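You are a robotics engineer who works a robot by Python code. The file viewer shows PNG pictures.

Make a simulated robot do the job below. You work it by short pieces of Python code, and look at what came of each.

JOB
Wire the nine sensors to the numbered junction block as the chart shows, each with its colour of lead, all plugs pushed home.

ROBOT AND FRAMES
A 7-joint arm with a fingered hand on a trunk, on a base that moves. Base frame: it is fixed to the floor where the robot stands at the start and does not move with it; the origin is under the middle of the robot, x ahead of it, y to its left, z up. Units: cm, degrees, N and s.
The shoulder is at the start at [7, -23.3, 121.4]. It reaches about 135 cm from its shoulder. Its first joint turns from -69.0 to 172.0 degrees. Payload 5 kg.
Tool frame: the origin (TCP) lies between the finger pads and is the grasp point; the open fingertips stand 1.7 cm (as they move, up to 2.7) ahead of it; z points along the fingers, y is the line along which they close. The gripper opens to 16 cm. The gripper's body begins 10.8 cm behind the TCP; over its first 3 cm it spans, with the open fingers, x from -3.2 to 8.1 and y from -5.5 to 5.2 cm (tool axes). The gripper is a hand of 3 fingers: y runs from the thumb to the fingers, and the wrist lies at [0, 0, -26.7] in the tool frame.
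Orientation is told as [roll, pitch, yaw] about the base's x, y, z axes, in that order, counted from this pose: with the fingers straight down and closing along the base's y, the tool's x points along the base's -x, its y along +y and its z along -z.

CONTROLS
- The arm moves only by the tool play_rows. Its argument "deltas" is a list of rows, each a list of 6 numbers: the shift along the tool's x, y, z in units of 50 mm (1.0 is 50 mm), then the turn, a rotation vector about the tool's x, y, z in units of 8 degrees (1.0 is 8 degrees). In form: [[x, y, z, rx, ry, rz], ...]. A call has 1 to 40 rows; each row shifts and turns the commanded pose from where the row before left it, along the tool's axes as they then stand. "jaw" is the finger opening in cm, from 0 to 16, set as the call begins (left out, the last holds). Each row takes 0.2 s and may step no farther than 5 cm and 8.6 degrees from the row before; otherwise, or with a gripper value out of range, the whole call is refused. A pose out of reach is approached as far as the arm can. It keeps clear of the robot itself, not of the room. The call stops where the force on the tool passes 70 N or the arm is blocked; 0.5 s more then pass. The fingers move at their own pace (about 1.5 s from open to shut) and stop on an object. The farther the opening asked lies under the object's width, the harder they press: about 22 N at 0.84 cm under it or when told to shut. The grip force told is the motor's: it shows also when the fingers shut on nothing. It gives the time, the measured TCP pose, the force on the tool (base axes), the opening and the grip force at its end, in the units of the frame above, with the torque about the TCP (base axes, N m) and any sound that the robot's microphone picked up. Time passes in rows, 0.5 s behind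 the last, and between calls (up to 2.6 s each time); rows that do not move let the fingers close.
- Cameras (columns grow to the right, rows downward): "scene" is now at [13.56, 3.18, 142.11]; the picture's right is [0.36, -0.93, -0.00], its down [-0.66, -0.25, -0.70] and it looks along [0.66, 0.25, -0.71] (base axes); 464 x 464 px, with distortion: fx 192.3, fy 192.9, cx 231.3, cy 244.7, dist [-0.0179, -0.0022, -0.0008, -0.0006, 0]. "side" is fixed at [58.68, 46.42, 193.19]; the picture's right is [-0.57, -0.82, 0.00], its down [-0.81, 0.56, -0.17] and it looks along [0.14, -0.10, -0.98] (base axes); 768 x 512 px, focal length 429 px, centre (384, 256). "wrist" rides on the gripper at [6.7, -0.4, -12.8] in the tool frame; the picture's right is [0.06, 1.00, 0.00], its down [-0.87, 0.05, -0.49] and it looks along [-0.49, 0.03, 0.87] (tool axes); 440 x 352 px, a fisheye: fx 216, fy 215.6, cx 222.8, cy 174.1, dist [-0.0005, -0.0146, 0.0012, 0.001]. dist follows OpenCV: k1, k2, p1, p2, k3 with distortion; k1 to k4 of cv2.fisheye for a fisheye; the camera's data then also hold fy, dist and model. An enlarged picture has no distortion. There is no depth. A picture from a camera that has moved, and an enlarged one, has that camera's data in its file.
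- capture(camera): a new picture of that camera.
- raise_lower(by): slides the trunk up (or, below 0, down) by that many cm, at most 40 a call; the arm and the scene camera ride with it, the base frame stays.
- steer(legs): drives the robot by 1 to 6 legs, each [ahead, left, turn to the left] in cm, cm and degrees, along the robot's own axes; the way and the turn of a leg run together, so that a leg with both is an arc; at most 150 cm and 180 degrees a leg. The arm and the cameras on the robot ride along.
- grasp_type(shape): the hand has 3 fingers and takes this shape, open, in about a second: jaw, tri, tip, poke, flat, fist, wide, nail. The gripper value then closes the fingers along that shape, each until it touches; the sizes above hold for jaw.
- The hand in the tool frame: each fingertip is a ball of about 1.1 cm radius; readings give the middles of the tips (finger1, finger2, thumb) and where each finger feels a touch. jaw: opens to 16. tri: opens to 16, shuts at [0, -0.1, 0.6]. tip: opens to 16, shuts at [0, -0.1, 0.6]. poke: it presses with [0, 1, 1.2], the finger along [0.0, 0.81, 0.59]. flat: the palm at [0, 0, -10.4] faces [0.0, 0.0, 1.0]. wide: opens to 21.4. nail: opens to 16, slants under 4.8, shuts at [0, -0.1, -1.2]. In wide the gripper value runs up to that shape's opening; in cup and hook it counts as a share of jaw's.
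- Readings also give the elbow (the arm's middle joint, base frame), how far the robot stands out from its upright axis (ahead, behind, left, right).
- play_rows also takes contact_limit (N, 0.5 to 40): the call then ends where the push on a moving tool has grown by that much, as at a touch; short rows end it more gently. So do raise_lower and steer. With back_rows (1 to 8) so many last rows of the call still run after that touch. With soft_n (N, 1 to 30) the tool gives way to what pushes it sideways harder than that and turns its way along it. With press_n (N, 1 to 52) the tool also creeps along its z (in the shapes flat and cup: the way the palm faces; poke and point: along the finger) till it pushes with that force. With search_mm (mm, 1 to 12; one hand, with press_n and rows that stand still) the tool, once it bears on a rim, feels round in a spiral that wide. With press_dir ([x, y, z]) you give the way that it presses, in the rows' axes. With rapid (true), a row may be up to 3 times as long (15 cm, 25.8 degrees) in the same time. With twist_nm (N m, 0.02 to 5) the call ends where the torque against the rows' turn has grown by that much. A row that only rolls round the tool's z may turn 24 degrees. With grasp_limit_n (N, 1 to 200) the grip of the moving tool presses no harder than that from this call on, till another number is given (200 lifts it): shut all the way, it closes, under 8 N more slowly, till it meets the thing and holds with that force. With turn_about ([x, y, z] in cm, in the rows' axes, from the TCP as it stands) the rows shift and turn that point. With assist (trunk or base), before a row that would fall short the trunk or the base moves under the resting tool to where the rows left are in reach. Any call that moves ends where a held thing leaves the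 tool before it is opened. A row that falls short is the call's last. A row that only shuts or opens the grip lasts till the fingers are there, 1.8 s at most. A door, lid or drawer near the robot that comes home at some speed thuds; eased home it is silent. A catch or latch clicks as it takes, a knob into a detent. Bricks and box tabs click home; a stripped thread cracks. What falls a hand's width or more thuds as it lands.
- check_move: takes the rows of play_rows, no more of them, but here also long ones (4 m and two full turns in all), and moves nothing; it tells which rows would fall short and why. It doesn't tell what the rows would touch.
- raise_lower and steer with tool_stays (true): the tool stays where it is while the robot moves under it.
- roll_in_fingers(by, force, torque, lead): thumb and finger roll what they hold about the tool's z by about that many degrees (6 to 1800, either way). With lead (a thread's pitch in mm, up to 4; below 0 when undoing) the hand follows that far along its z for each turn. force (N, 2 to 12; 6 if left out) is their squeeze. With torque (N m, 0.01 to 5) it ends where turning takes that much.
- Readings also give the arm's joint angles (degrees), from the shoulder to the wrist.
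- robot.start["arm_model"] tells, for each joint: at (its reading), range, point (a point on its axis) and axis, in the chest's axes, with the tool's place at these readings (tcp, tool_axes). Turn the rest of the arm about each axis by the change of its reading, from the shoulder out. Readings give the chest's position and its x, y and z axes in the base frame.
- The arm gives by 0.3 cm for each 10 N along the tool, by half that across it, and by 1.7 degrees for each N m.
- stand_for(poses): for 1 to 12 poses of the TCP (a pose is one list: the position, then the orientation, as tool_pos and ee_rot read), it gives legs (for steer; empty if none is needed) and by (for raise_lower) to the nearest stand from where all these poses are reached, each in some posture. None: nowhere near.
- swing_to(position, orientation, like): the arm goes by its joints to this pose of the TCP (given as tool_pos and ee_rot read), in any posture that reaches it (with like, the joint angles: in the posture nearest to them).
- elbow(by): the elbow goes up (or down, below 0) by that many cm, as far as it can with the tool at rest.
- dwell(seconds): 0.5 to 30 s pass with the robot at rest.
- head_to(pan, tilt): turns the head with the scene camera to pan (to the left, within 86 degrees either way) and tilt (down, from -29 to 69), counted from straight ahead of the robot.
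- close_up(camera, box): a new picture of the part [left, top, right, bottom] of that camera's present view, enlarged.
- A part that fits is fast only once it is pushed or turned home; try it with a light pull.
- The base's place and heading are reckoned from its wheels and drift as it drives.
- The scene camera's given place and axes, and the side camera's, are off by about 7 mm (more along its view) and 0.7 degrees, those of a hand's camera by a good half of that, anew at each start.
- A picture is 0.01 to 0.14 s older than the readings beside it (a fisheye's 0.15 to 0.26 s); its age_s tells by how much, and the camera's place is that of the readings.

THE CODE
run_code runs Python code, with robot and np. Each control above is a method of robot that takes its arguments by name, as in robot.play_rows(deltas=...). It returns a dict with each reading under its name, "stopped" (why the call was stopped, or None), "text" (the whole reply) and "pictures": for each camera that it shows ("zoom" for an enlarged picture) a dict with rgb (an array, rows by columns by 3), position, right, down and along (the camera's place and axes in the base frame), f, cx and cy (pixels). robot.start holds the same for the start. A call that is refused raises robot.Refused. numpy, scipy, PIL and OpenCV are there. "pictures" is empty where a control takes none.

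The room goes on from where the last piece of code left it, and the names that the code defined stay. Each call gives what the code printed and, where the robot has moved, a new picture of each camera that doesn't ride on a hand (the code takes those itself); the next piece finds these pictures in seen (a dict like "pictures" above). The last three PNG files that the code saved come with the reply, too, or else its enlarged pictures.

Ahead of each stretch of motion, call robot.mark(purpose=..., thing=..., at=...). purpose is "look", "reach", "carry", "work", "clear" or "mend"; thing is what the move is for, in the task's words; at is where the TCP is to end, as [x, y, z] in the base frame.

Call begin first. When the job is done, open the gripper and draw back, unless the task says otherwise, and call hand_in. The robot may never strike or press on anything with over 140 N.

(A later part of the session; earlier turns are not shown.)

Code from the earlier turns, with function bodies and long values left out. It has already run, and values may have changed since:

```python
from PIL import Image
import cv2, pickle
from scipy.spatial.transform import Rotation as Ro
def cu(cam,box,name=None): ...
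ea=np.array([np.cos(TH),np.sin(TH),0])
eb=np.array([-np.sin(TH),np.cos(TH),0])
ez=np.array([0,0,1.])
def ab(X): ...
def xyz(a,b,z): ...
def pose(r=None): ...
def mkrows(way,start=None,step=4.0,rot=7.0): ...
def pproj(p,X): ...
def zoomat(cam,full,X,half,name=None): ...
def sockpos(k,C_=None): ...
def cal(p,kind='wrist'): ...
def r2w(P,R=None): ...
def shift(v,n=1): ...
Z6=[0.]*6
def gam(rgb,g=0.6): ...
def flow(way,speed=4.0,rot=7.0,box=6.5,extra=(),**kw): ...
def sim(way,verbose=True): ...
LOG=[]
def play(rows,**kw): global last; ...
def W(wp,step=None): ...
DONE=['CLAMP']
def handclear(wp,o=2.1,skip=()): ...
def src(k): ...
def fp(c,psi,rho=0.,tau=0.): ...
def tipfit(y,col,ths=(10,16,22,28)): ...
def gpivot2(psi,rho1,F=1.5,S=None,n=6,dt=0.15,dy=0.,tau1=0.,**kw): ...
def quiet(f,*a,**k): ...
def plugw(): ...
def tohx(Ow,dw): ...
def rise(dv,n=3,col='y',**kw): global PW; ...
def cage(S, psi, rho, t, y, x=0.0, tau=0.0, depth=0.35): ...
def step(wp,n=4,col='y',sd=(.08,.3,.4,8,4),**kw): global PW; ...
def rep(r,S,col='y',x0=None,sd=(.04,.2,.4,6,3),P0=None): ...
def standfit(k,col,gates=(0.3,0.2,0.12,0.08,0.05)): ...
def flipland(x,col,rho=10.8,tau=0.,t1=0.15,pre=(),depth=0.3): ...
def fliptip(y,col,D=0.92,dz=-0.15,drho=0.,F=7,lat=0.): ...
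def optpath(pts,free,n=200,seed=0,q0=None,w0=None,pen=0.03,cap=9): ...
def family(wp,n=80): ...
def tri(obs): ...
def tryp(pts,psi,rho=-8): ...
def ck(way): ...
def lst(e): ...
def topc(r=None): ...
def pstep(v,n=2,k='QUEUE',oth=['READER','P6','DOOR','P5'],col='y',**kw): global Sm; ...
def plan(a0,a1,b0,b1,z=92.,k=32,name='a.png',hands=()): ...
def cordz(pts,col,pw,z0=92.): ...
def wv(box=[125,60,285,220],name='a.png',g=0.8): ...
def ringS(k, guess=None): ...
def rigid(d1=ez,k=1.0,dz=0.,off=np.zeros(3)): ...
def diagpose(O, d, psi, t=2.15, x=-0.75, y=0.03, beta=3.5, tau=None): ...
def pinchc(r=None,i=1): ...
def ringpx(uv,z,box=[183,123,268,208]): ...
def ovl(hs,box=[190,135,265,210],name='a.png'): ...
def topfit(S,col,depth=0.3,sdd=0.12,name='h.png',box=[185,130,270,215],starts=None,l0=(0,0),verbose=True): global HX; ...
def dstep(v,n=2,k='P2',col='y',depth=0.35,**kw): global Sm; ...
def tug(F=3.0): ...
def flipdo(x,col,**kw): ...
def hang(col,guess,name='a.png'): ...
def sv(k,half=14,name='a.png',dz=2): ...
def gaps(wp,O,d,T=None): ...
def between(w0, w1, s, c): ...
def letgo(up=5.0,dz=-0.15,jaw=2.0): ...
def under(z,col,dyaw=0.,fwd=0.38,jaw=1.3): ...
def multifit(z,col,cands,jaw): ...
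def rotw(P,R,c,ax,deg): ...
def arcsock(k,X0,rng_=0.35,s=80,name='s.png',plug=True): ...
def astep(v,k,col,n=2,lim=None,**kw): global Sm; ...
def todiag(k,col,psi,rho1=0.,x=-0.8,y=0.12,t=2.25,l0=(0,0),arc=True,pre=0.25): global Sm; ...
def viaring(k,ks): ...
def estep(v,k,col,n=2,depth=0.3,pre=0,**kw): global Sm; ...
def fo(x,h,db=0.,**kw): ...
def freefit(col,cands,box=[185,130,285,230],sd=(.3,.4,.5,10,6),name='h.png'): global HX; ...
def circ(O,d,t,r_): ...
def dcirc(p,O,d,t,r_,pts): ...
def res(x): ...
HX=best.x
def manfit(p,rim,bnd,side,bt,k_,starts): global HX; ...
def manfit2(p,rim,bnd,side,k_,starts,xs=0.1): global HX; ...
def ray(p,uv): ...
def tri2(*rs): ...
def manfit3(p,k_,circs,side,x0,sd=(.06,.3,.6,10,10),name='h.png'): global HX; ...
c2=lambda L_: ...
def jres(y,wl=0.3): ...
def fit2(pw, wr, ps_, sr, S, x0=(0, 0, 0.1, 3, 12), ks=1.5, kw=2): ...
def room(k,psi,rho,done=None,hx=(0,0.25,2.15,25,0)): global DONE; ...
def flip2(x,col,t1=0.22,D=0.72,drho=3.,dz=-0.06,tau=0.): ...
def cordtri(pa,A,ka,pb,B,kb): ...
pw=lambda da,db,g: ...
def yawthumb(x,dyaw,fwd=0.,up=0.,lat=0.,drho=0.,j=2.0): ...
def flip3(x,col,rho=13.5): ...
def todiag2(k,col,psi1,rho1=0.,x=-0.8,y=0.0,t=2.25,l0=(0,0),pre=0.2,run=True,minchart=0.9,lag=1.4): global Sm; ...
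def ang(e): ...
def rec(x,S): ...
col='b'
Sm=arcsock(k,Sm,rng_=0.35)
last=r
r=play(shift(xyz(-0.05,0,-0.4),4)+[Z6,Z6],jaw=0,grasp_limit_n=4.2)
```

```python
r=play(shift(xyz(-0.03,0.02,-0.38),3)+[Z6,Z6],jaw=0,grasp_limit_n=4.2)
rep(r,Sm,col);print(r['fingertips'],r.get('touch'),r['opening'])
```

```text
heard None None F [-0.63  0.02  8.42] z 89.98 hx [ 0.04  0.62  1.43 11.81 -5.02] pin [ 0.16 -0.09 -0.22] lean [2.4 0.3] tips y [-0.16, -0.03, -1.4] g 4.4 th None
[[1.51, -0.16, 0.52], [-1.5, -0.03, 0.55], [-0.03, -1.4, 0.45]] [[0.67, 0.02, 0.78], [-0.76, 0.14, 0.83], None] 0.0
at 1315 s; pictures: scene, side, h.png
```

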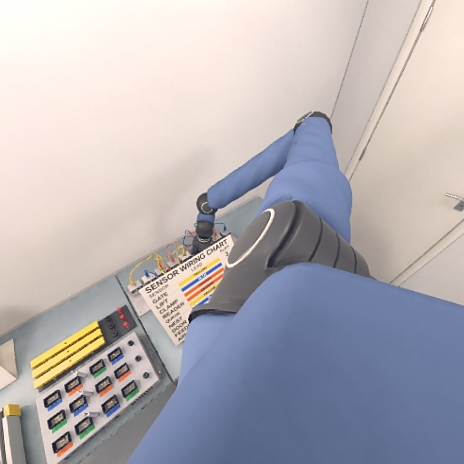

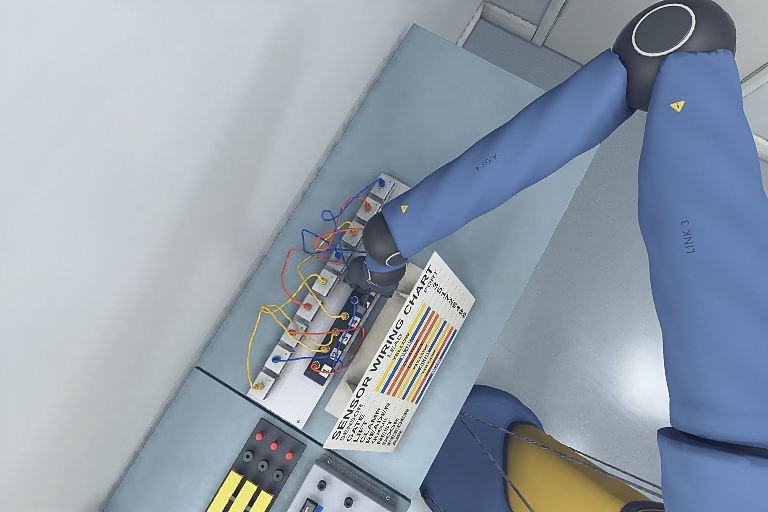

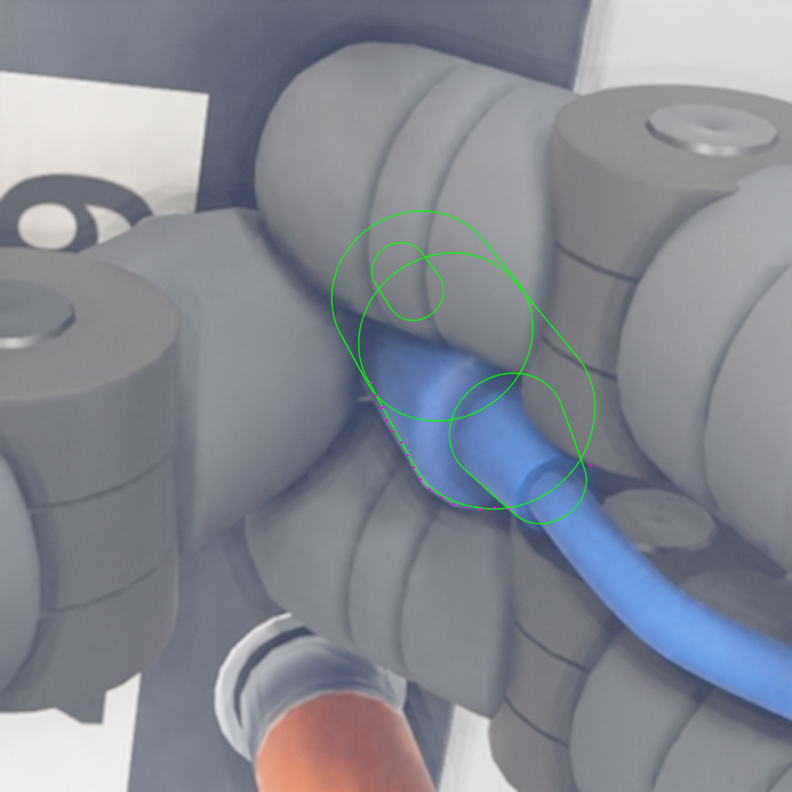

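```python
r=play(shift(xyz(-0.03,0.0,-0.45),3)+[Z6,Z6],jaw=0,grasp_limit_n=4.2)
rep(r,Sm,col);print(r['fingertips'],r.get('touch'),r['opening'])
```

```text
heard None None F [-1.89  0.54 12.46] z 89.66 hx [ 0.03  0.57  1.2  11.64 -5.32] pin [ 0.15  0.13 -0.31] lean [2.2 0.5] tips y [-0.16, -0.04, -1.4] g 4.4 th None
[[1.48, -0.16, 0.45], [-1.53, -0.04, 0.39], [-0.03, -1.4, 0.45]] [[0.71, -0.07, 0.57], [-0.71, 0.05, 0.63], None] 0.0
at 1316 s; pictures: scene, side, h.png
```

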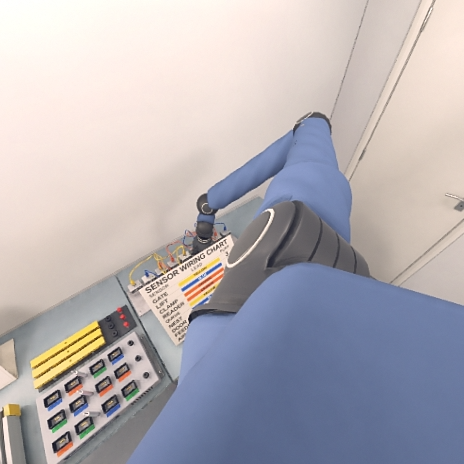

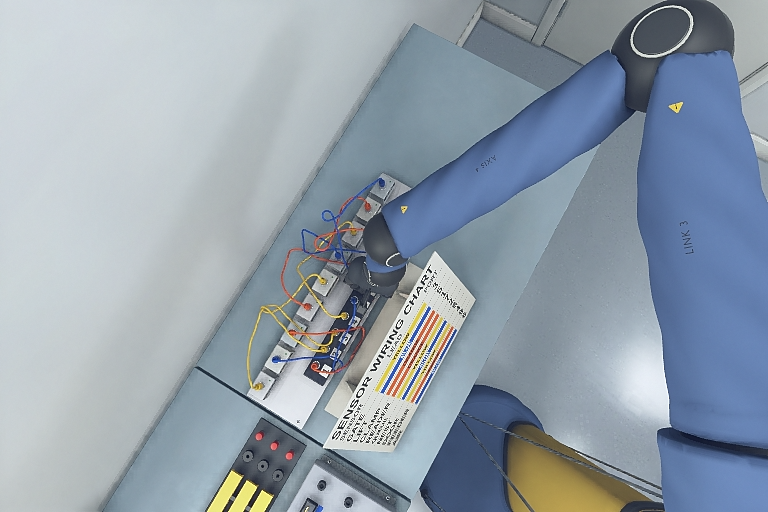

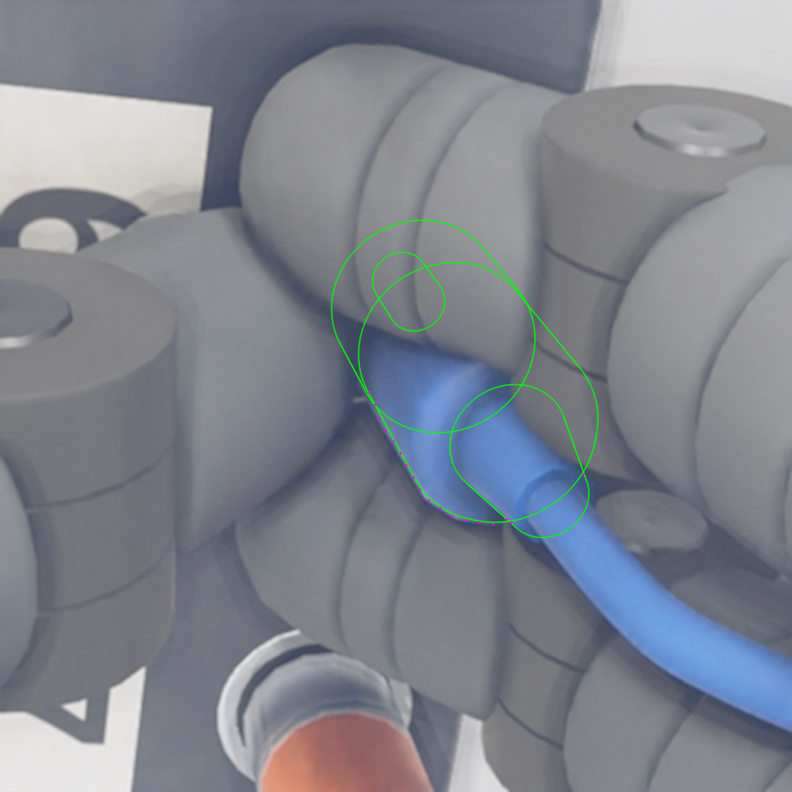

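```python
r=play(shift(xyz(-0.1,0.02,-0.36),3)+[Z6,Z6],jaw=0,grasp_limit_n=4.2)
rep(r,Sm,col);print(r['fingertips'],r.get('touch'),r['opening'])
```

```text
heard None None F [-2.8  -0.34 17.16] z 89.43 hx [ 0.03  0.57  1.13 11.12 -5.82] pin [ 0.08 -0.01 -0.48] lean [1.7 1.1] tips y [-0.16, -0.04, -1.32] g 4.0 th [-0.51, -1.19, 1.3]
[[1.48, -0.16, 0.45], [-1.53, -0.04, 0.39], [0.03, -1.32, 0.29]] [[0.75, 0.1, 0.54], [-0.67, 0.19, 0.63], [-0.51, -1.19, 1.3]] 0.0
at 1317 s; pictures: scene, side, h.png
```

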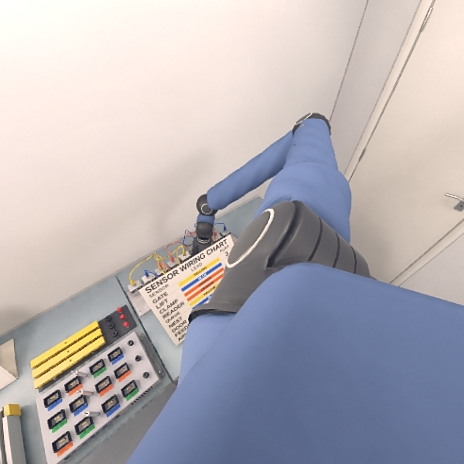

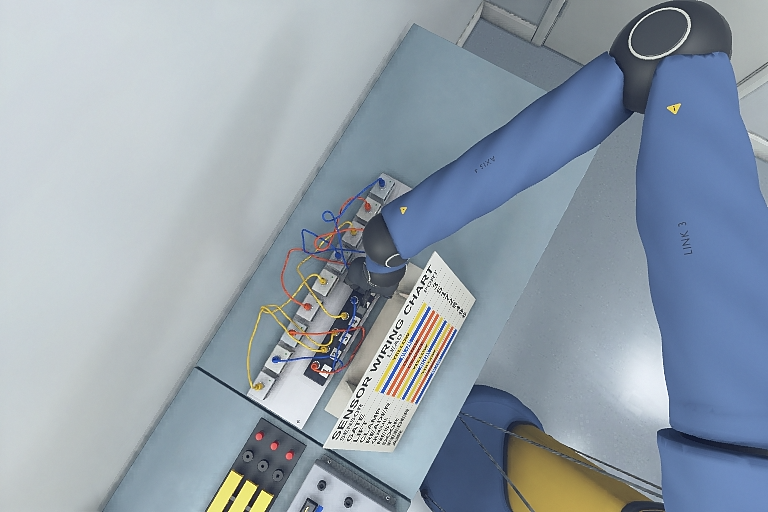

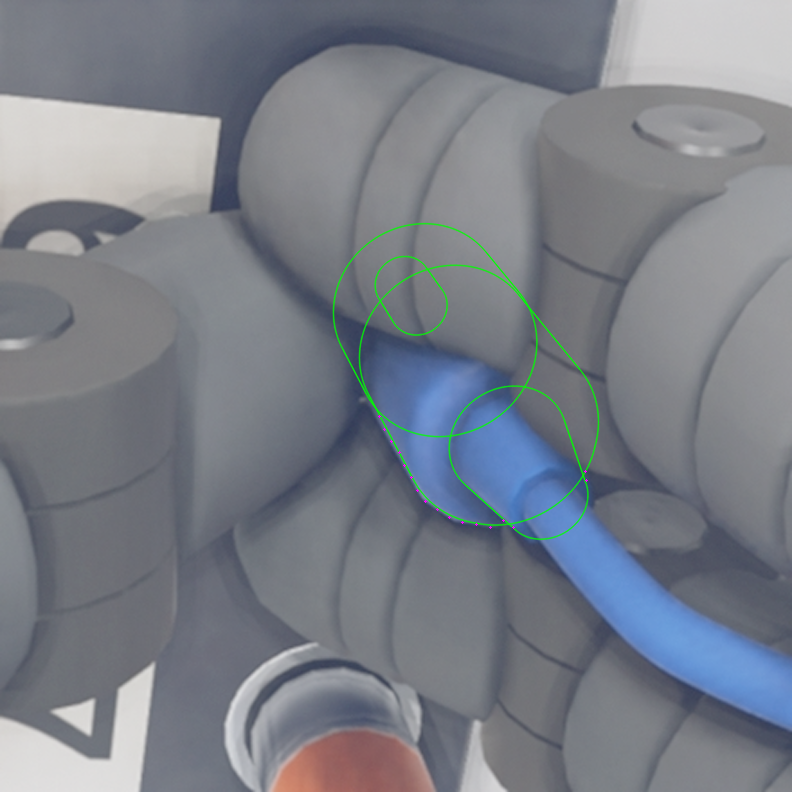

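```python
P,R=r2w(*pose());c=P+R@np.array([0,0.1,0.55]);ws=[]
for s in (0.25,0.5,0.75,1):
    Q=Ro.from_rotvec(np.radians(11.5*s)*R[:,0]).as_matrix();ws.append((c+Q@(P-c)+s*xyz(-0.06,0,-0.08),Q@R))
y_=-ws[-1][1][:,1];print('rho',np.degrees(np.arcsin(y_[2])))
m=sim(ws);print(m);print(handclear((ws[-1][0]-0.3*ez,ws[-1][1]),-1.5),'|',handclear((ws[-1][0]-0.3*ez,ws[-1][1]),0.0))
assert np.arcsin(y_[2])>0 and m[0]>5
r=play(mkrows([W(w) for w in ws],rot=3.0)+[Z6,Z6],jaw=0,grasp_limit_n=4.2)
rep(r,Sm,col,x0=HX+[0,0,0,-11,0]);print(r['fingertips'],r.get('touch'),r['opening'])
```

```text
rho 2.191955719530965
    [82. 11. 89.] [ 33.  89. -69. 117. -49. -18. 132.] m 27 chart 2.9 wall 24.5
    [82. 11. 89.] [ 34.  87. -69. 115. -53. -15. 133.] m 29 chart 4.0 wall 23.0
    [82. 11. 89.] [ 35.  86. -68. 113. -57. -12. 133.] m 27 chart 5.1 wall 21.5
    [82. 11. 89.] [ 36.  85. -67. 112. -60. -10. 133.] m 24 chart 6.1 wall 20.0
(23.925796460659587, 2.8950809038229437, 20.02523861071306, 0.0029612968957887158)
sens 2.0 block -0.0 wall 22.3 table 3.4 plug 1.2 P5 | sens 1.6 block -0.1 wall 22.0 table 3.4 plug 1.2 P5
heard snap None F [-1.    0.   14.82] z 89.17 hx [ 0.02  0.62  1.11  2.07 -5.34] pin [ 0.    0.16 -0.83] lean [4.  0.6] tips y [-0.16, -0.22, -1.32] g 4.3 th [-0.31, -0.97, 0.95]
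[[1.48, -0.16, 0.45], [-1.51, -0.22, 0.45], [0.03, -1.32, 0.29]] [[0.66, 0.12, 0.6], [-0.83, 0.12, 0.64], [-0.31, -0.97, 0.95]] 0.0
at 1319 s; pictures: scene, side, h.png
```

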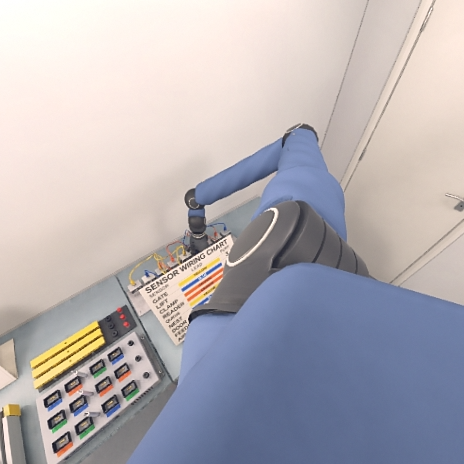

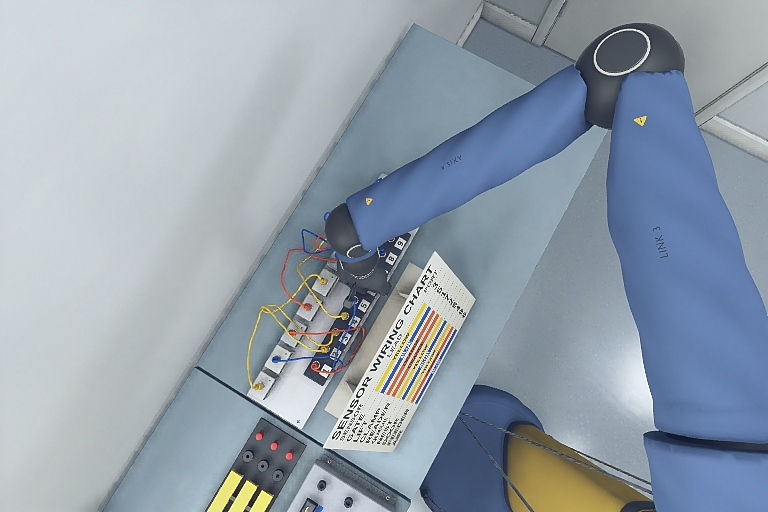

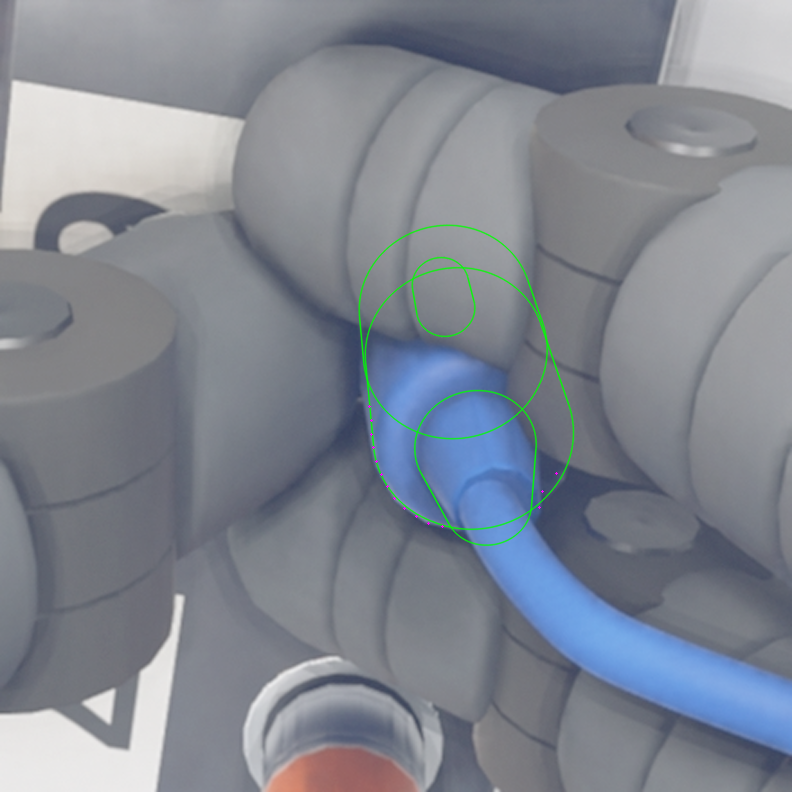

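```python
r=play(shift(1.15*ez-0.03*ea,5)+[Z6,Z6],jaw=0,grasp_limit_n=4.2)
rep(r,Sm,col,x0=HX+[0,0,0.3,0,0]);print(r['fingertips'],r.get('touch'),r['opening'])
```

```text
heard None None F [-1.92 -1.54 -3.14] z 89.66 hx [ 0.02  0.71  1.72  1.69 -5.25] pin [-0.13  0.02 -0.97] lean [3.8 0.7] tips y [-0.14, -0.11, -1.41] g 4.6 th None
[[1.5, -0.14, 0.53], [-1.55, -0.11, 0.53], [-0.02, -1.41, 0.44]] [[0.76, 0.47, 0.0], [-0.75, 0.3, 0.2], None] 0.0
at 1320 s; pictures: scene, side, h.png
```

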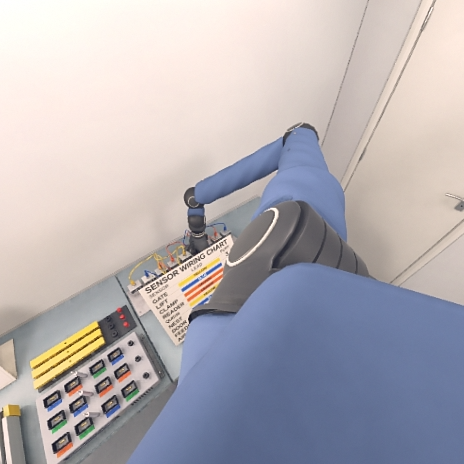

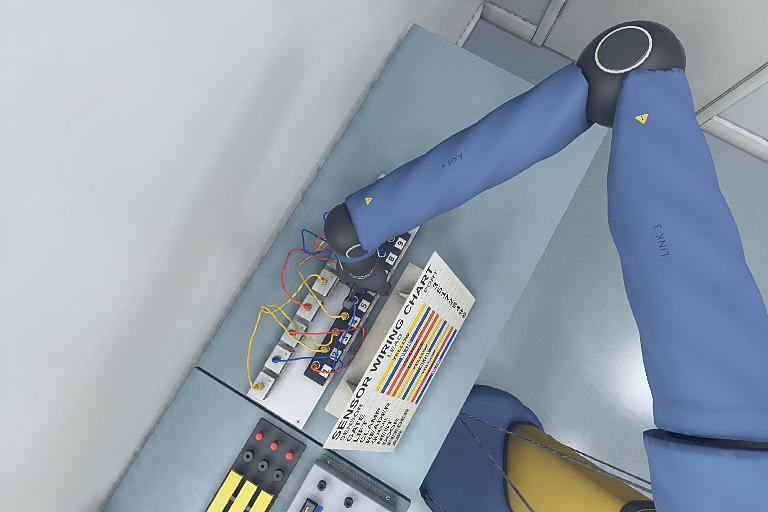

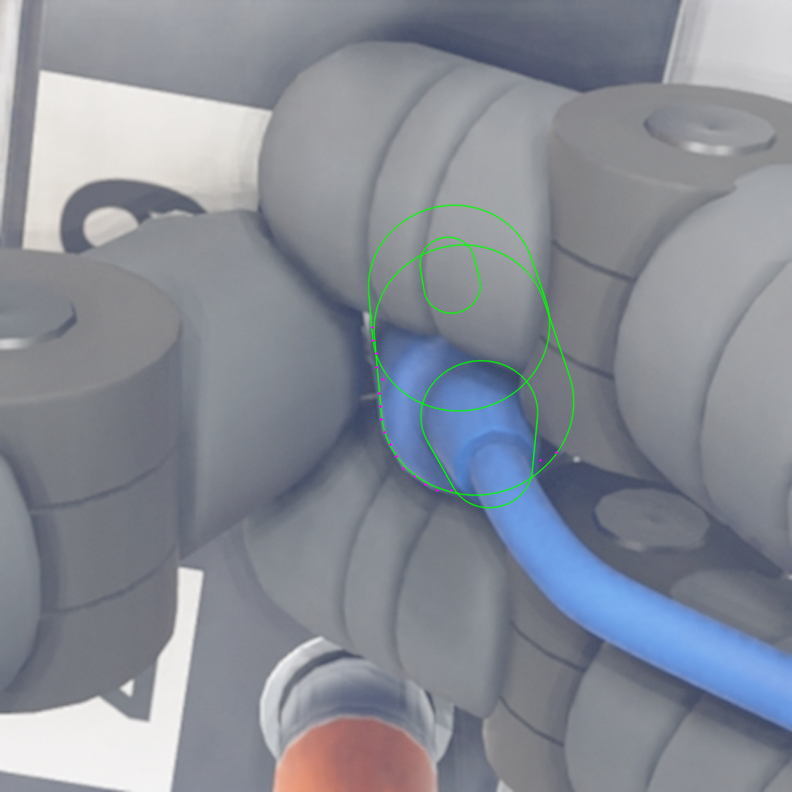

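```python
DONE.append('P6')
robot.mark(purpose='clear',thing='blue plug in port 6',at=[float(v) for v in pose()[0]+10*ez])
r=play(shift(1.35*ez-0.12*ea-0.07*eb,7)+[Z6,Z6],jaw=0,grasp_limit_n=4.2,contact_limit=3.0)
print(r['stopped'],r.get('heard'),ab(np.array(r.get('mean force') or r['ft_force'])),r['fingertips'],r.get('touch'),r['tool_pos'])
x=topfit2(Sm,col,depth=0.9,sdd=0.3,l0=(2,0))
```

```text
stopped in row 5: the force on the tool changed by as much as was asked; the commanded pose now lies on the row's line, as far along as the tool got None [0.07 0.63 2.8 ] [[1.48, -0.02, 0.46], [-1.5, 0.0, 0.52], [0.02, -1.26, 0.31]] [[0.78, 0.34, 0.24], [-0.66, 0.33, 0.14], None] [70.39, 43.37, 90.41]
topfit lean [2.  0.3] depth 1.05 pin off [ 0.06 -0.06] q 38 hx [-0.06  0.73  2.55 -0.17 -5.12]
at 1322 s; pictures: scene, side, h.png
```

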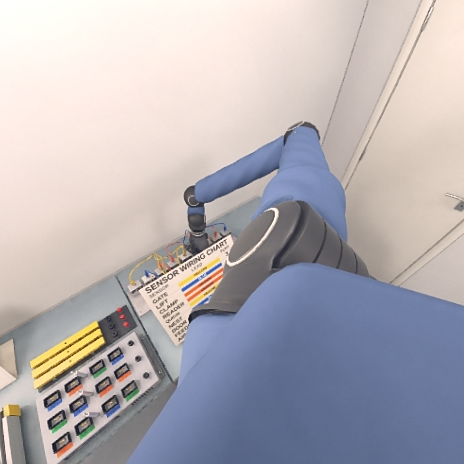

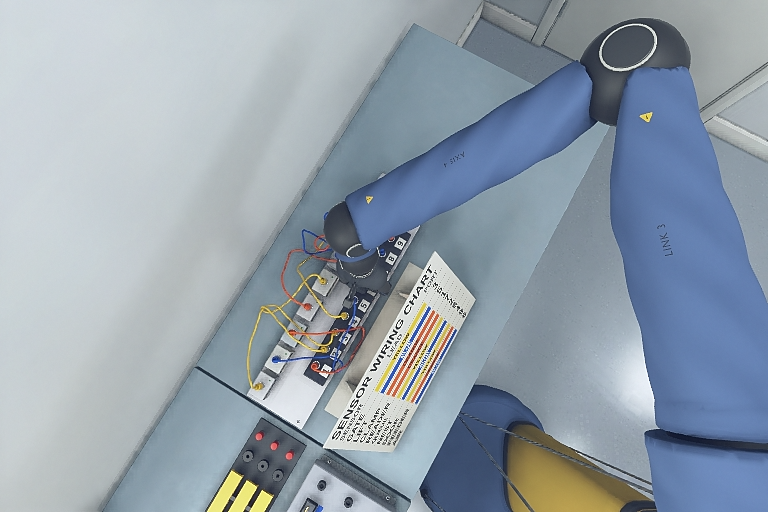

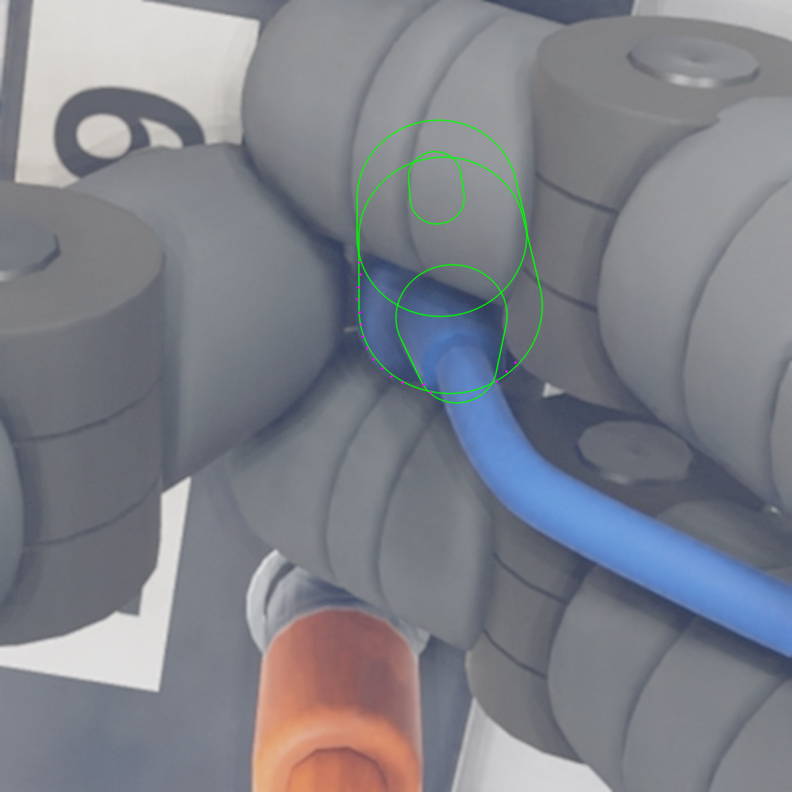

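```python
r=play(shift(0.65*ez,2),jaw=0,grasp_limit_n=4.2);print(r['stopped'],r.get('heard'),r['ft_force'],r.get('touch'))
P,R=r2w(*pose())
way=[(P+0.6*ez+0.2*ea,R),(P+2*ez+0.5*ea,R),fp((83.2,10.6,101),-174,-3,-2)]
m=sim(way);assert m[0]>5 and m[1]>2.5
r=play(mkrows([W(way[0],0.3),W(way[1],0.7),W(way[2],2.0)],rot=3)+[Z6],jaw=2.0,grasp_limit_n=6)
print(r['stopped'],r.get('heard'),ab(np.array(r['ft_force'])),r['fingertips'],r.get('touch'))
wv([60,0,412,352],'a.png',0.7)
```

```text
None None [0.1, -0.5, -2.2] [[0.76, 0.55, 0.57], [-0.77, 0.51, 0.5], None]
    [83. 11. 91.] [ 36.  86. -66. 113. -62.  -9. 134.] m 22 chart 6.2 wall 19.9
    [83. 11. 93.] [ 37.  87. -65. 114. -63.  -9. 135.] m 21 chart 6.5 wall 19.7
    [ 83.  11. 102.] [ 41.  92. -62. 122. -68. -11. 140.] m 16 chart 5.6 wall 21.1
None None [ 0.05  1.3  -0.7 ] [[1.57, 2.01, 0.57], [-1.47, 2.13, 0.75], [-0.06, -2.19, 0.49]] None
at 1325 s; pictures: scene, side, a.png
```

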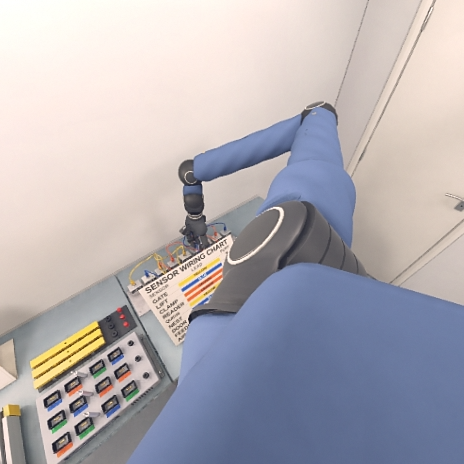

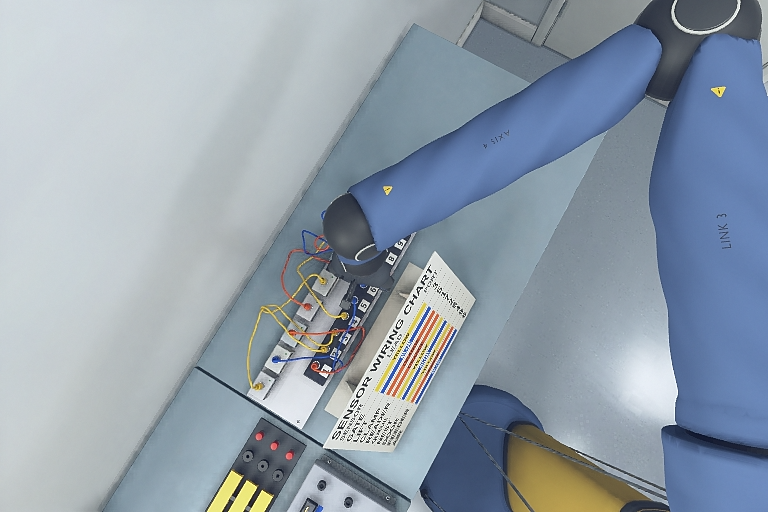

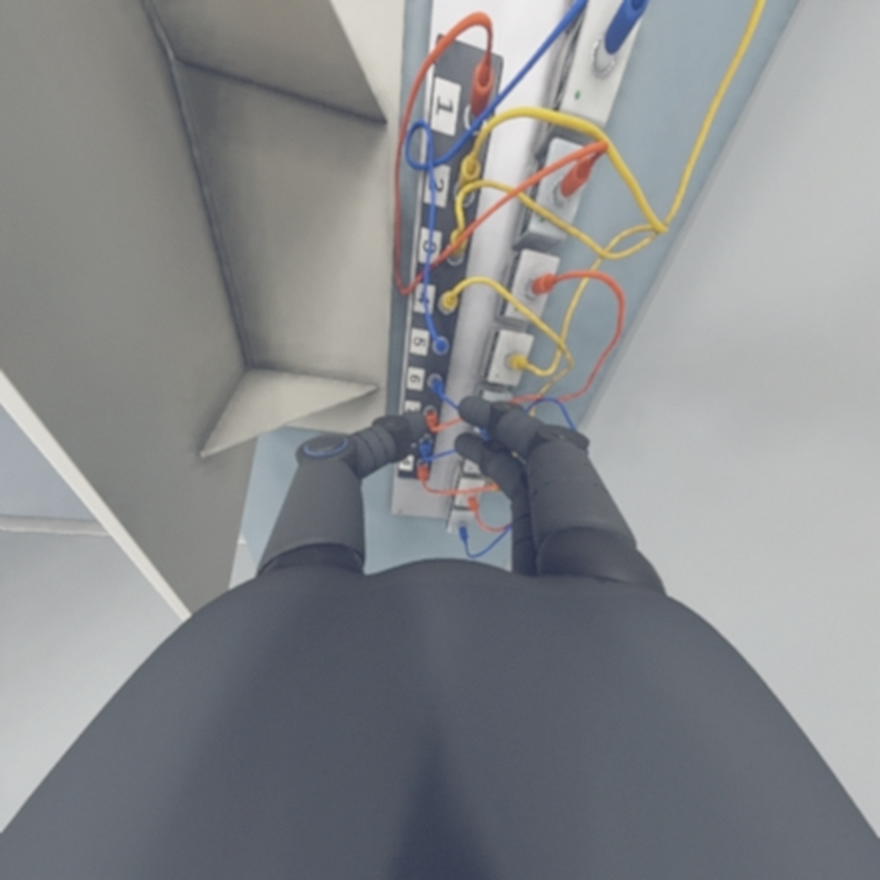

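```python
COL={'GATE':'y','LIFT':'b','CLAMP':'o','READER':'o','QUEUE':'y','NEST':'b','DOOR':'y','FEEDER':'o','AIR':'b','P1':'o','P2':'y','P3':'y','P4':'y','P5':'b','P6':'b','P7':'o','P8':'b','P9':'o'}
def seats(cam,names,name,size=240,cols=6,half=2.3):
    w=cal(robot.capture(camera=cam)['pictures'][cam]) if cam=='wrist' else cal(robot.capture(camera=cam)['pictures'][cam],cam);ims=[]
    for kk in names:
        S=sockpos(kk);dist=np.linalg.norm(S-w['position'])
        try:
            h=w['f']*half/dist;p=zoomat(cam,w,S+1.0*ez,max(h,36));im=p['rgb'];n=im.shape[0];c=int(n/2*min(1,h/max(h,36)))
            im=im[n//2-c:n//2+c,im.shape[1]//2-c:im.shape[1]//2+c];im=cv2.resize(gam(im,0.8) if False else im,(size,size),interpolation=cv2.INTER_CUBIC)
        except Exception as ex: im=np.zeros((size,size,3),np.uint8)
        im=np.ascontiguousarray(im);cv2.putText(im,kk,(3,16),0,0.55,(255,0,255),2);ims.append(im)
    while len(ims)%cols: ims.append(np.zeros((size,size,3),np.uint8))
    Image.fromarray(np.vstack([np.hstack(ims[i:i+cols]) for i in range(0,len(ims),cols)])).save(name)
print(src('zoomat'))
seats('wrist',['P1','P2','P3','P4','P6','P7','P8','P9','LIFT','CLAMP','READER','QUEUE','FEEDER','AIR','GATE','P5'],'a.png',size=250,cols=4)
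wv([200,130,300,230],'b.png',0.7)
```

```text
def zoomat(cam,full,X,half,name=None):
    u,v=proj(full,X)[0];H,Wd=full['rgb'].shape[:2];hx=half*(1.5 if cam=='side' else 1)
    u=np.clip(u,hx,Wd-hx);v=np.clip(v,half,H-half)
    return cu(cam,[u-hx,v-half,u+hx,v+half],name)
at 1325 s; pictures: a.png, b.png
```

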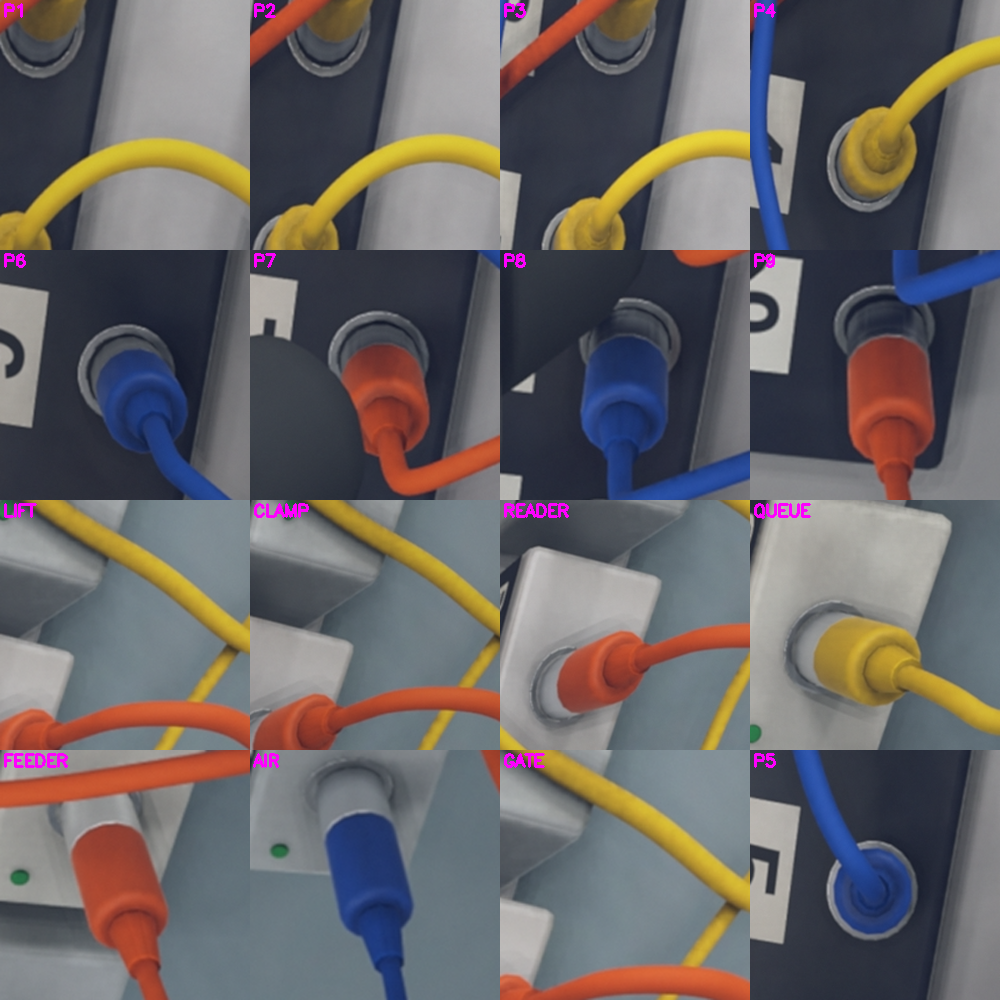

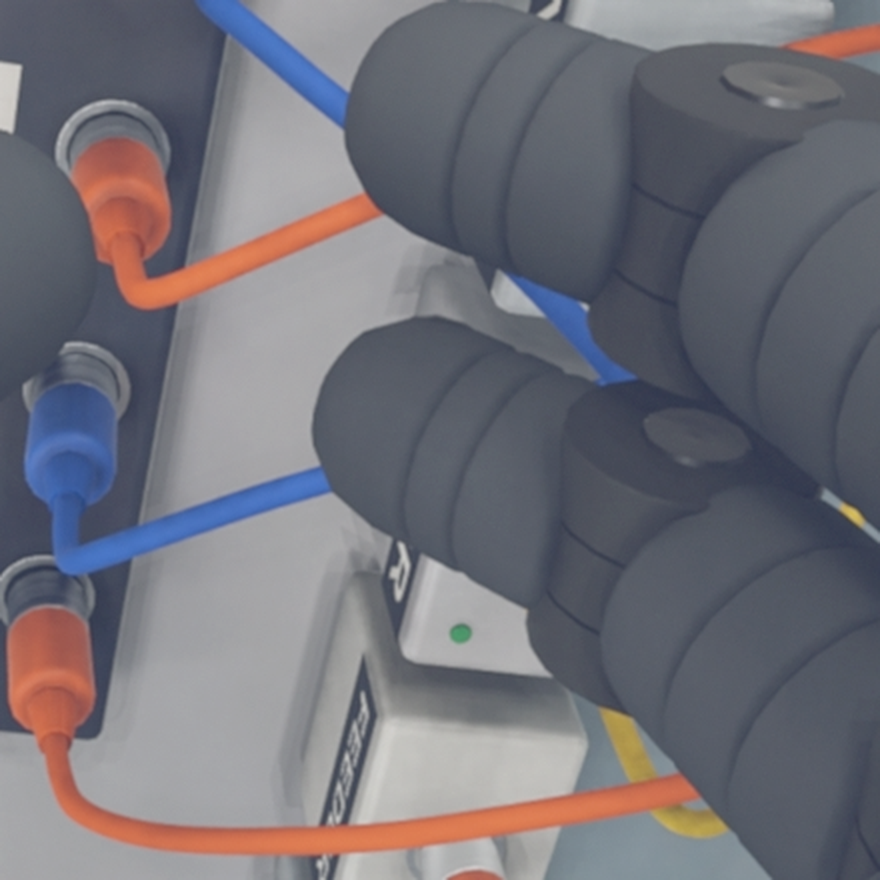

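```python
way=[fp((84.5,8,107),-174,-5,0),fp((85,-10,111),-170,-6,0),fp((76,-32,112),-160,-3,0)]
m=sim(way);print(m);assert m[0]>5 and m[1]>4
robot.mark(purpose='clear',thing='hand clear of the wired leads',at=[float(v) for v in W(way[-1])[0]])
r=flow([W(w) for w in way],speed=3.4,rot=6,box=3,extra=[Z6],jaw=8.0,grasp_limit_n=200)
print(r.get('heard'))
plan(74,108,-22,50,z=91,k=19,name='a.png')
```

```text
[ 84.   8. 108.] [ 43.  95. -57. 124. -73.  -9. 140.] m 11 chart 7.1 wall 22.8
    [ 85. -10. 112.] [ 42. 112. -65. 115. -59.   3. 117.] m 15 chart 9.7 wall 22.8
    [ 76. -32. 113.] [ 41. 123. -81. 103. -48.  17.  86.] m 24 chart 16.0 wall 24.2
(11.227501788075516, 7.079971389239818, 22.793291127939625, 0.004240162595036404)
rows 19
t 1329.5 stopped: None
  tool_pos [82.46, 1.8, 112.53] | ee_rot [3.2, 0.1, -45.0] | ft_force [0.2, -0.3, 0.9] | torque [0.07, -0.01, -0.06] | opening 8.01 | grip_force 0.0 | fingertips [[1.57, 5.11, 0.64], [-1.44, 5.1, 0.68], [-0.02, -5.18, 0.51]] | joint angles [41.2, 123.6, -81.1, 103.0, -48.1, 16.9, 86.0] | elbow [45.76, -9.4, 173.1]
  * joints allow a turn about the tool's z of [90.0, -290.0]
   pinch ab [ 75.93 -32.78 111.99] psi 85.7 tilt 1.4 roll 0.1 elbow ab [ 38. -27. 173.] chart 29.5 wall 31.5
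None
at 1330 s; pictures: scene, side, a.png
```

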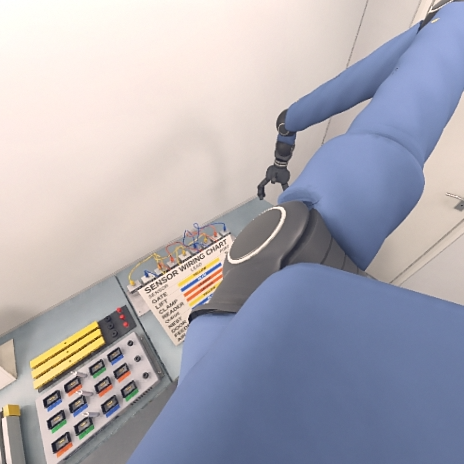

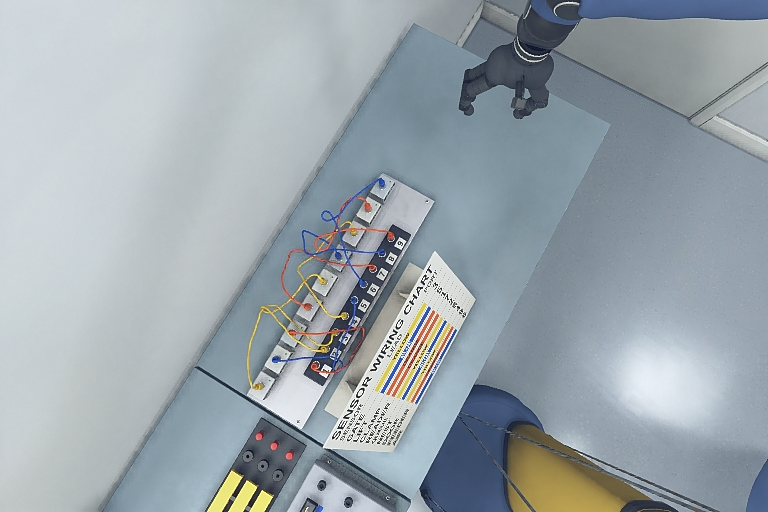

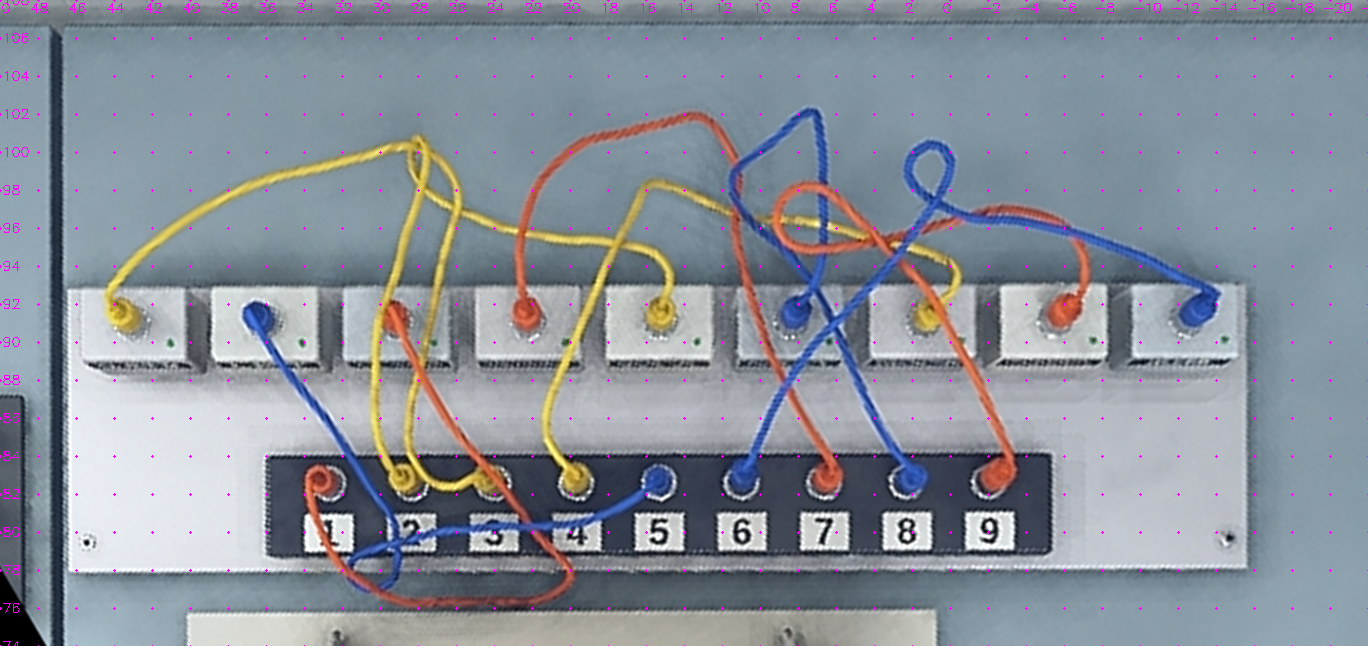

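```python
p=cu('side',[300,240,500,460]);Image.fromarray(p['rgb']).rotate(-57,Image.BICUBIC,expand=True).resize((900,900),Image.LANCZOS).save('a.png')
def seats2(cam,names,name,size=220,cols=6,half=2.6):
    full=cal(robot.capture(camera=cam)['pictures'][cam],cam);ims=[]
    for kk in names:
        S=sockpos(kk)+1.0*ez;p=cal(zoomat(cam,full,S,42 if cam=='side' else 38),cam);u,v=pproj(p,S);h=int(p['f']*half/((S-p['position'])@p['along']))
        im=cv2.resize(cv2.getRectSubPix(p['rgb'],(2*h,2*h),(float(u),float(v))),(size,size),interpolation=cv2.INTER_CUBIC);cv2.putText(im,kk,(3,16),0,0.55,(255,0,255),2);ims.append(im)
    while len(ims)%cols: ims.append(np.zeros((size,size,3),np.uint8))
    Image.fromarray(np.vstack([np.hstack(ims[i:i+cols]) for i in range(0,len(ims),cols)])).save(name)
seats2('side',list(COL),'b.png')
seats2('scene',list(COL)[:9],'c.png',size=260,cols=5,half=4.0)
```

```text
at 1330 s; pictures: a.png, b.png, c.png
```

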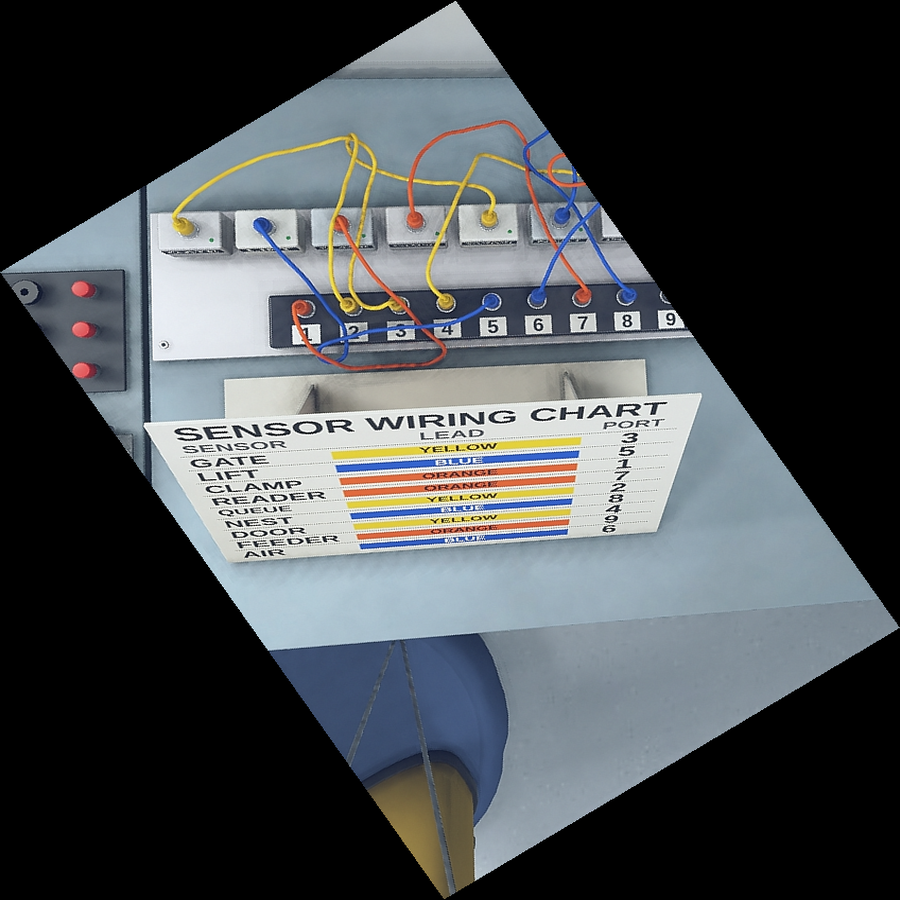

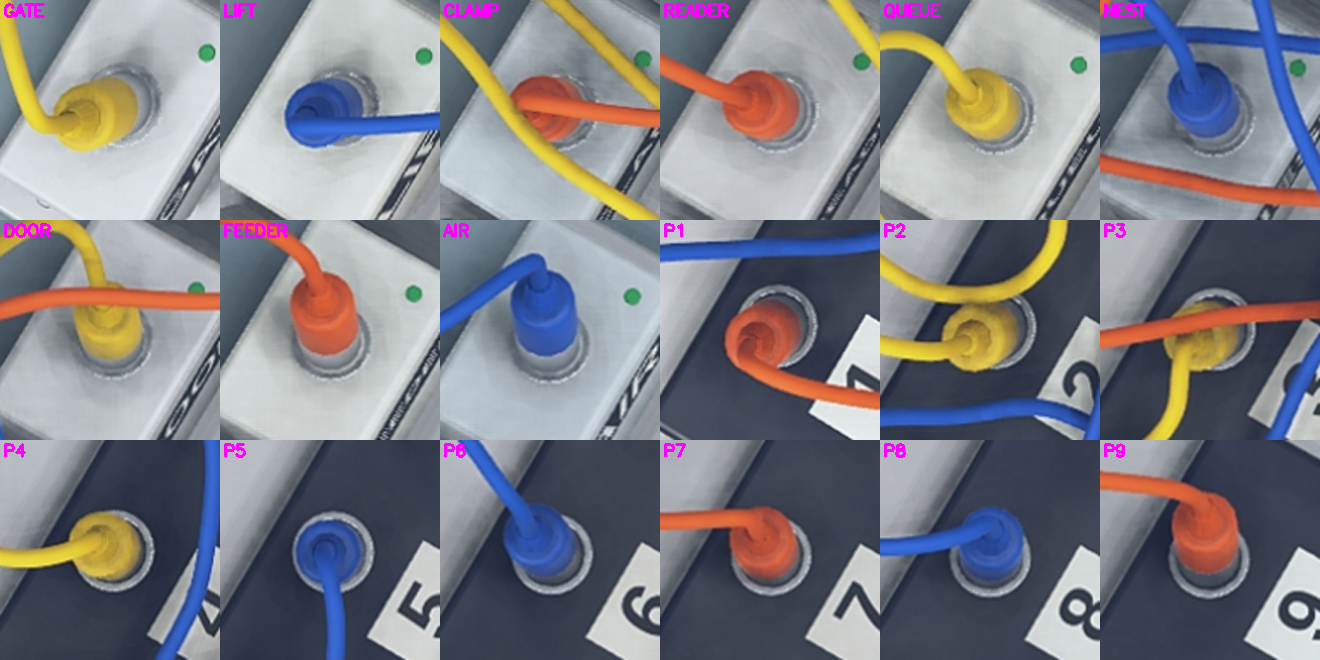

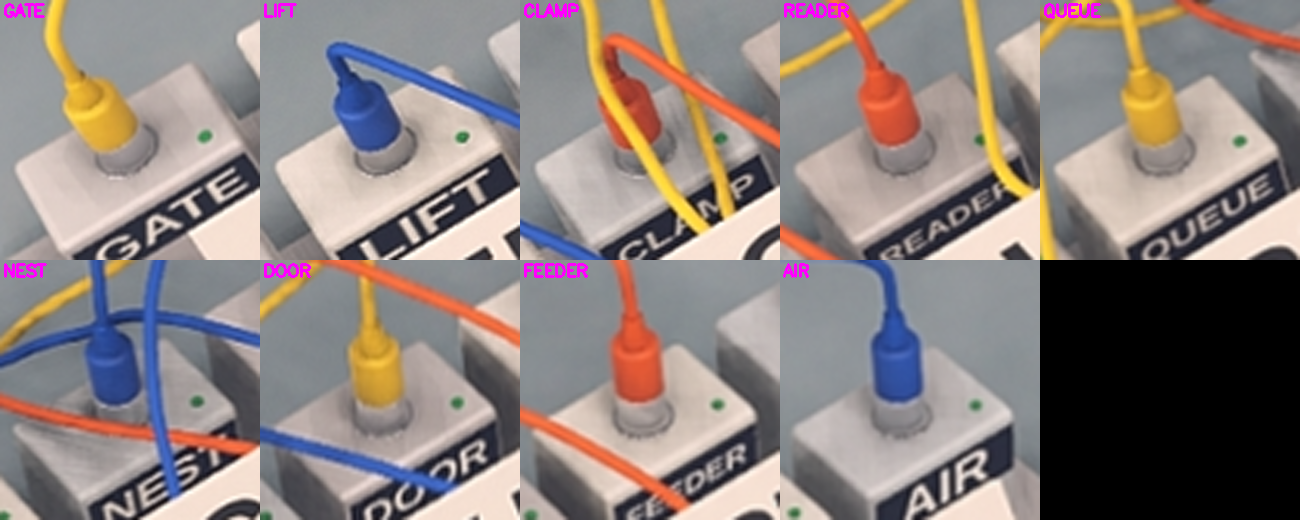

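Request:
hand_in()

```text
Handed in.
```

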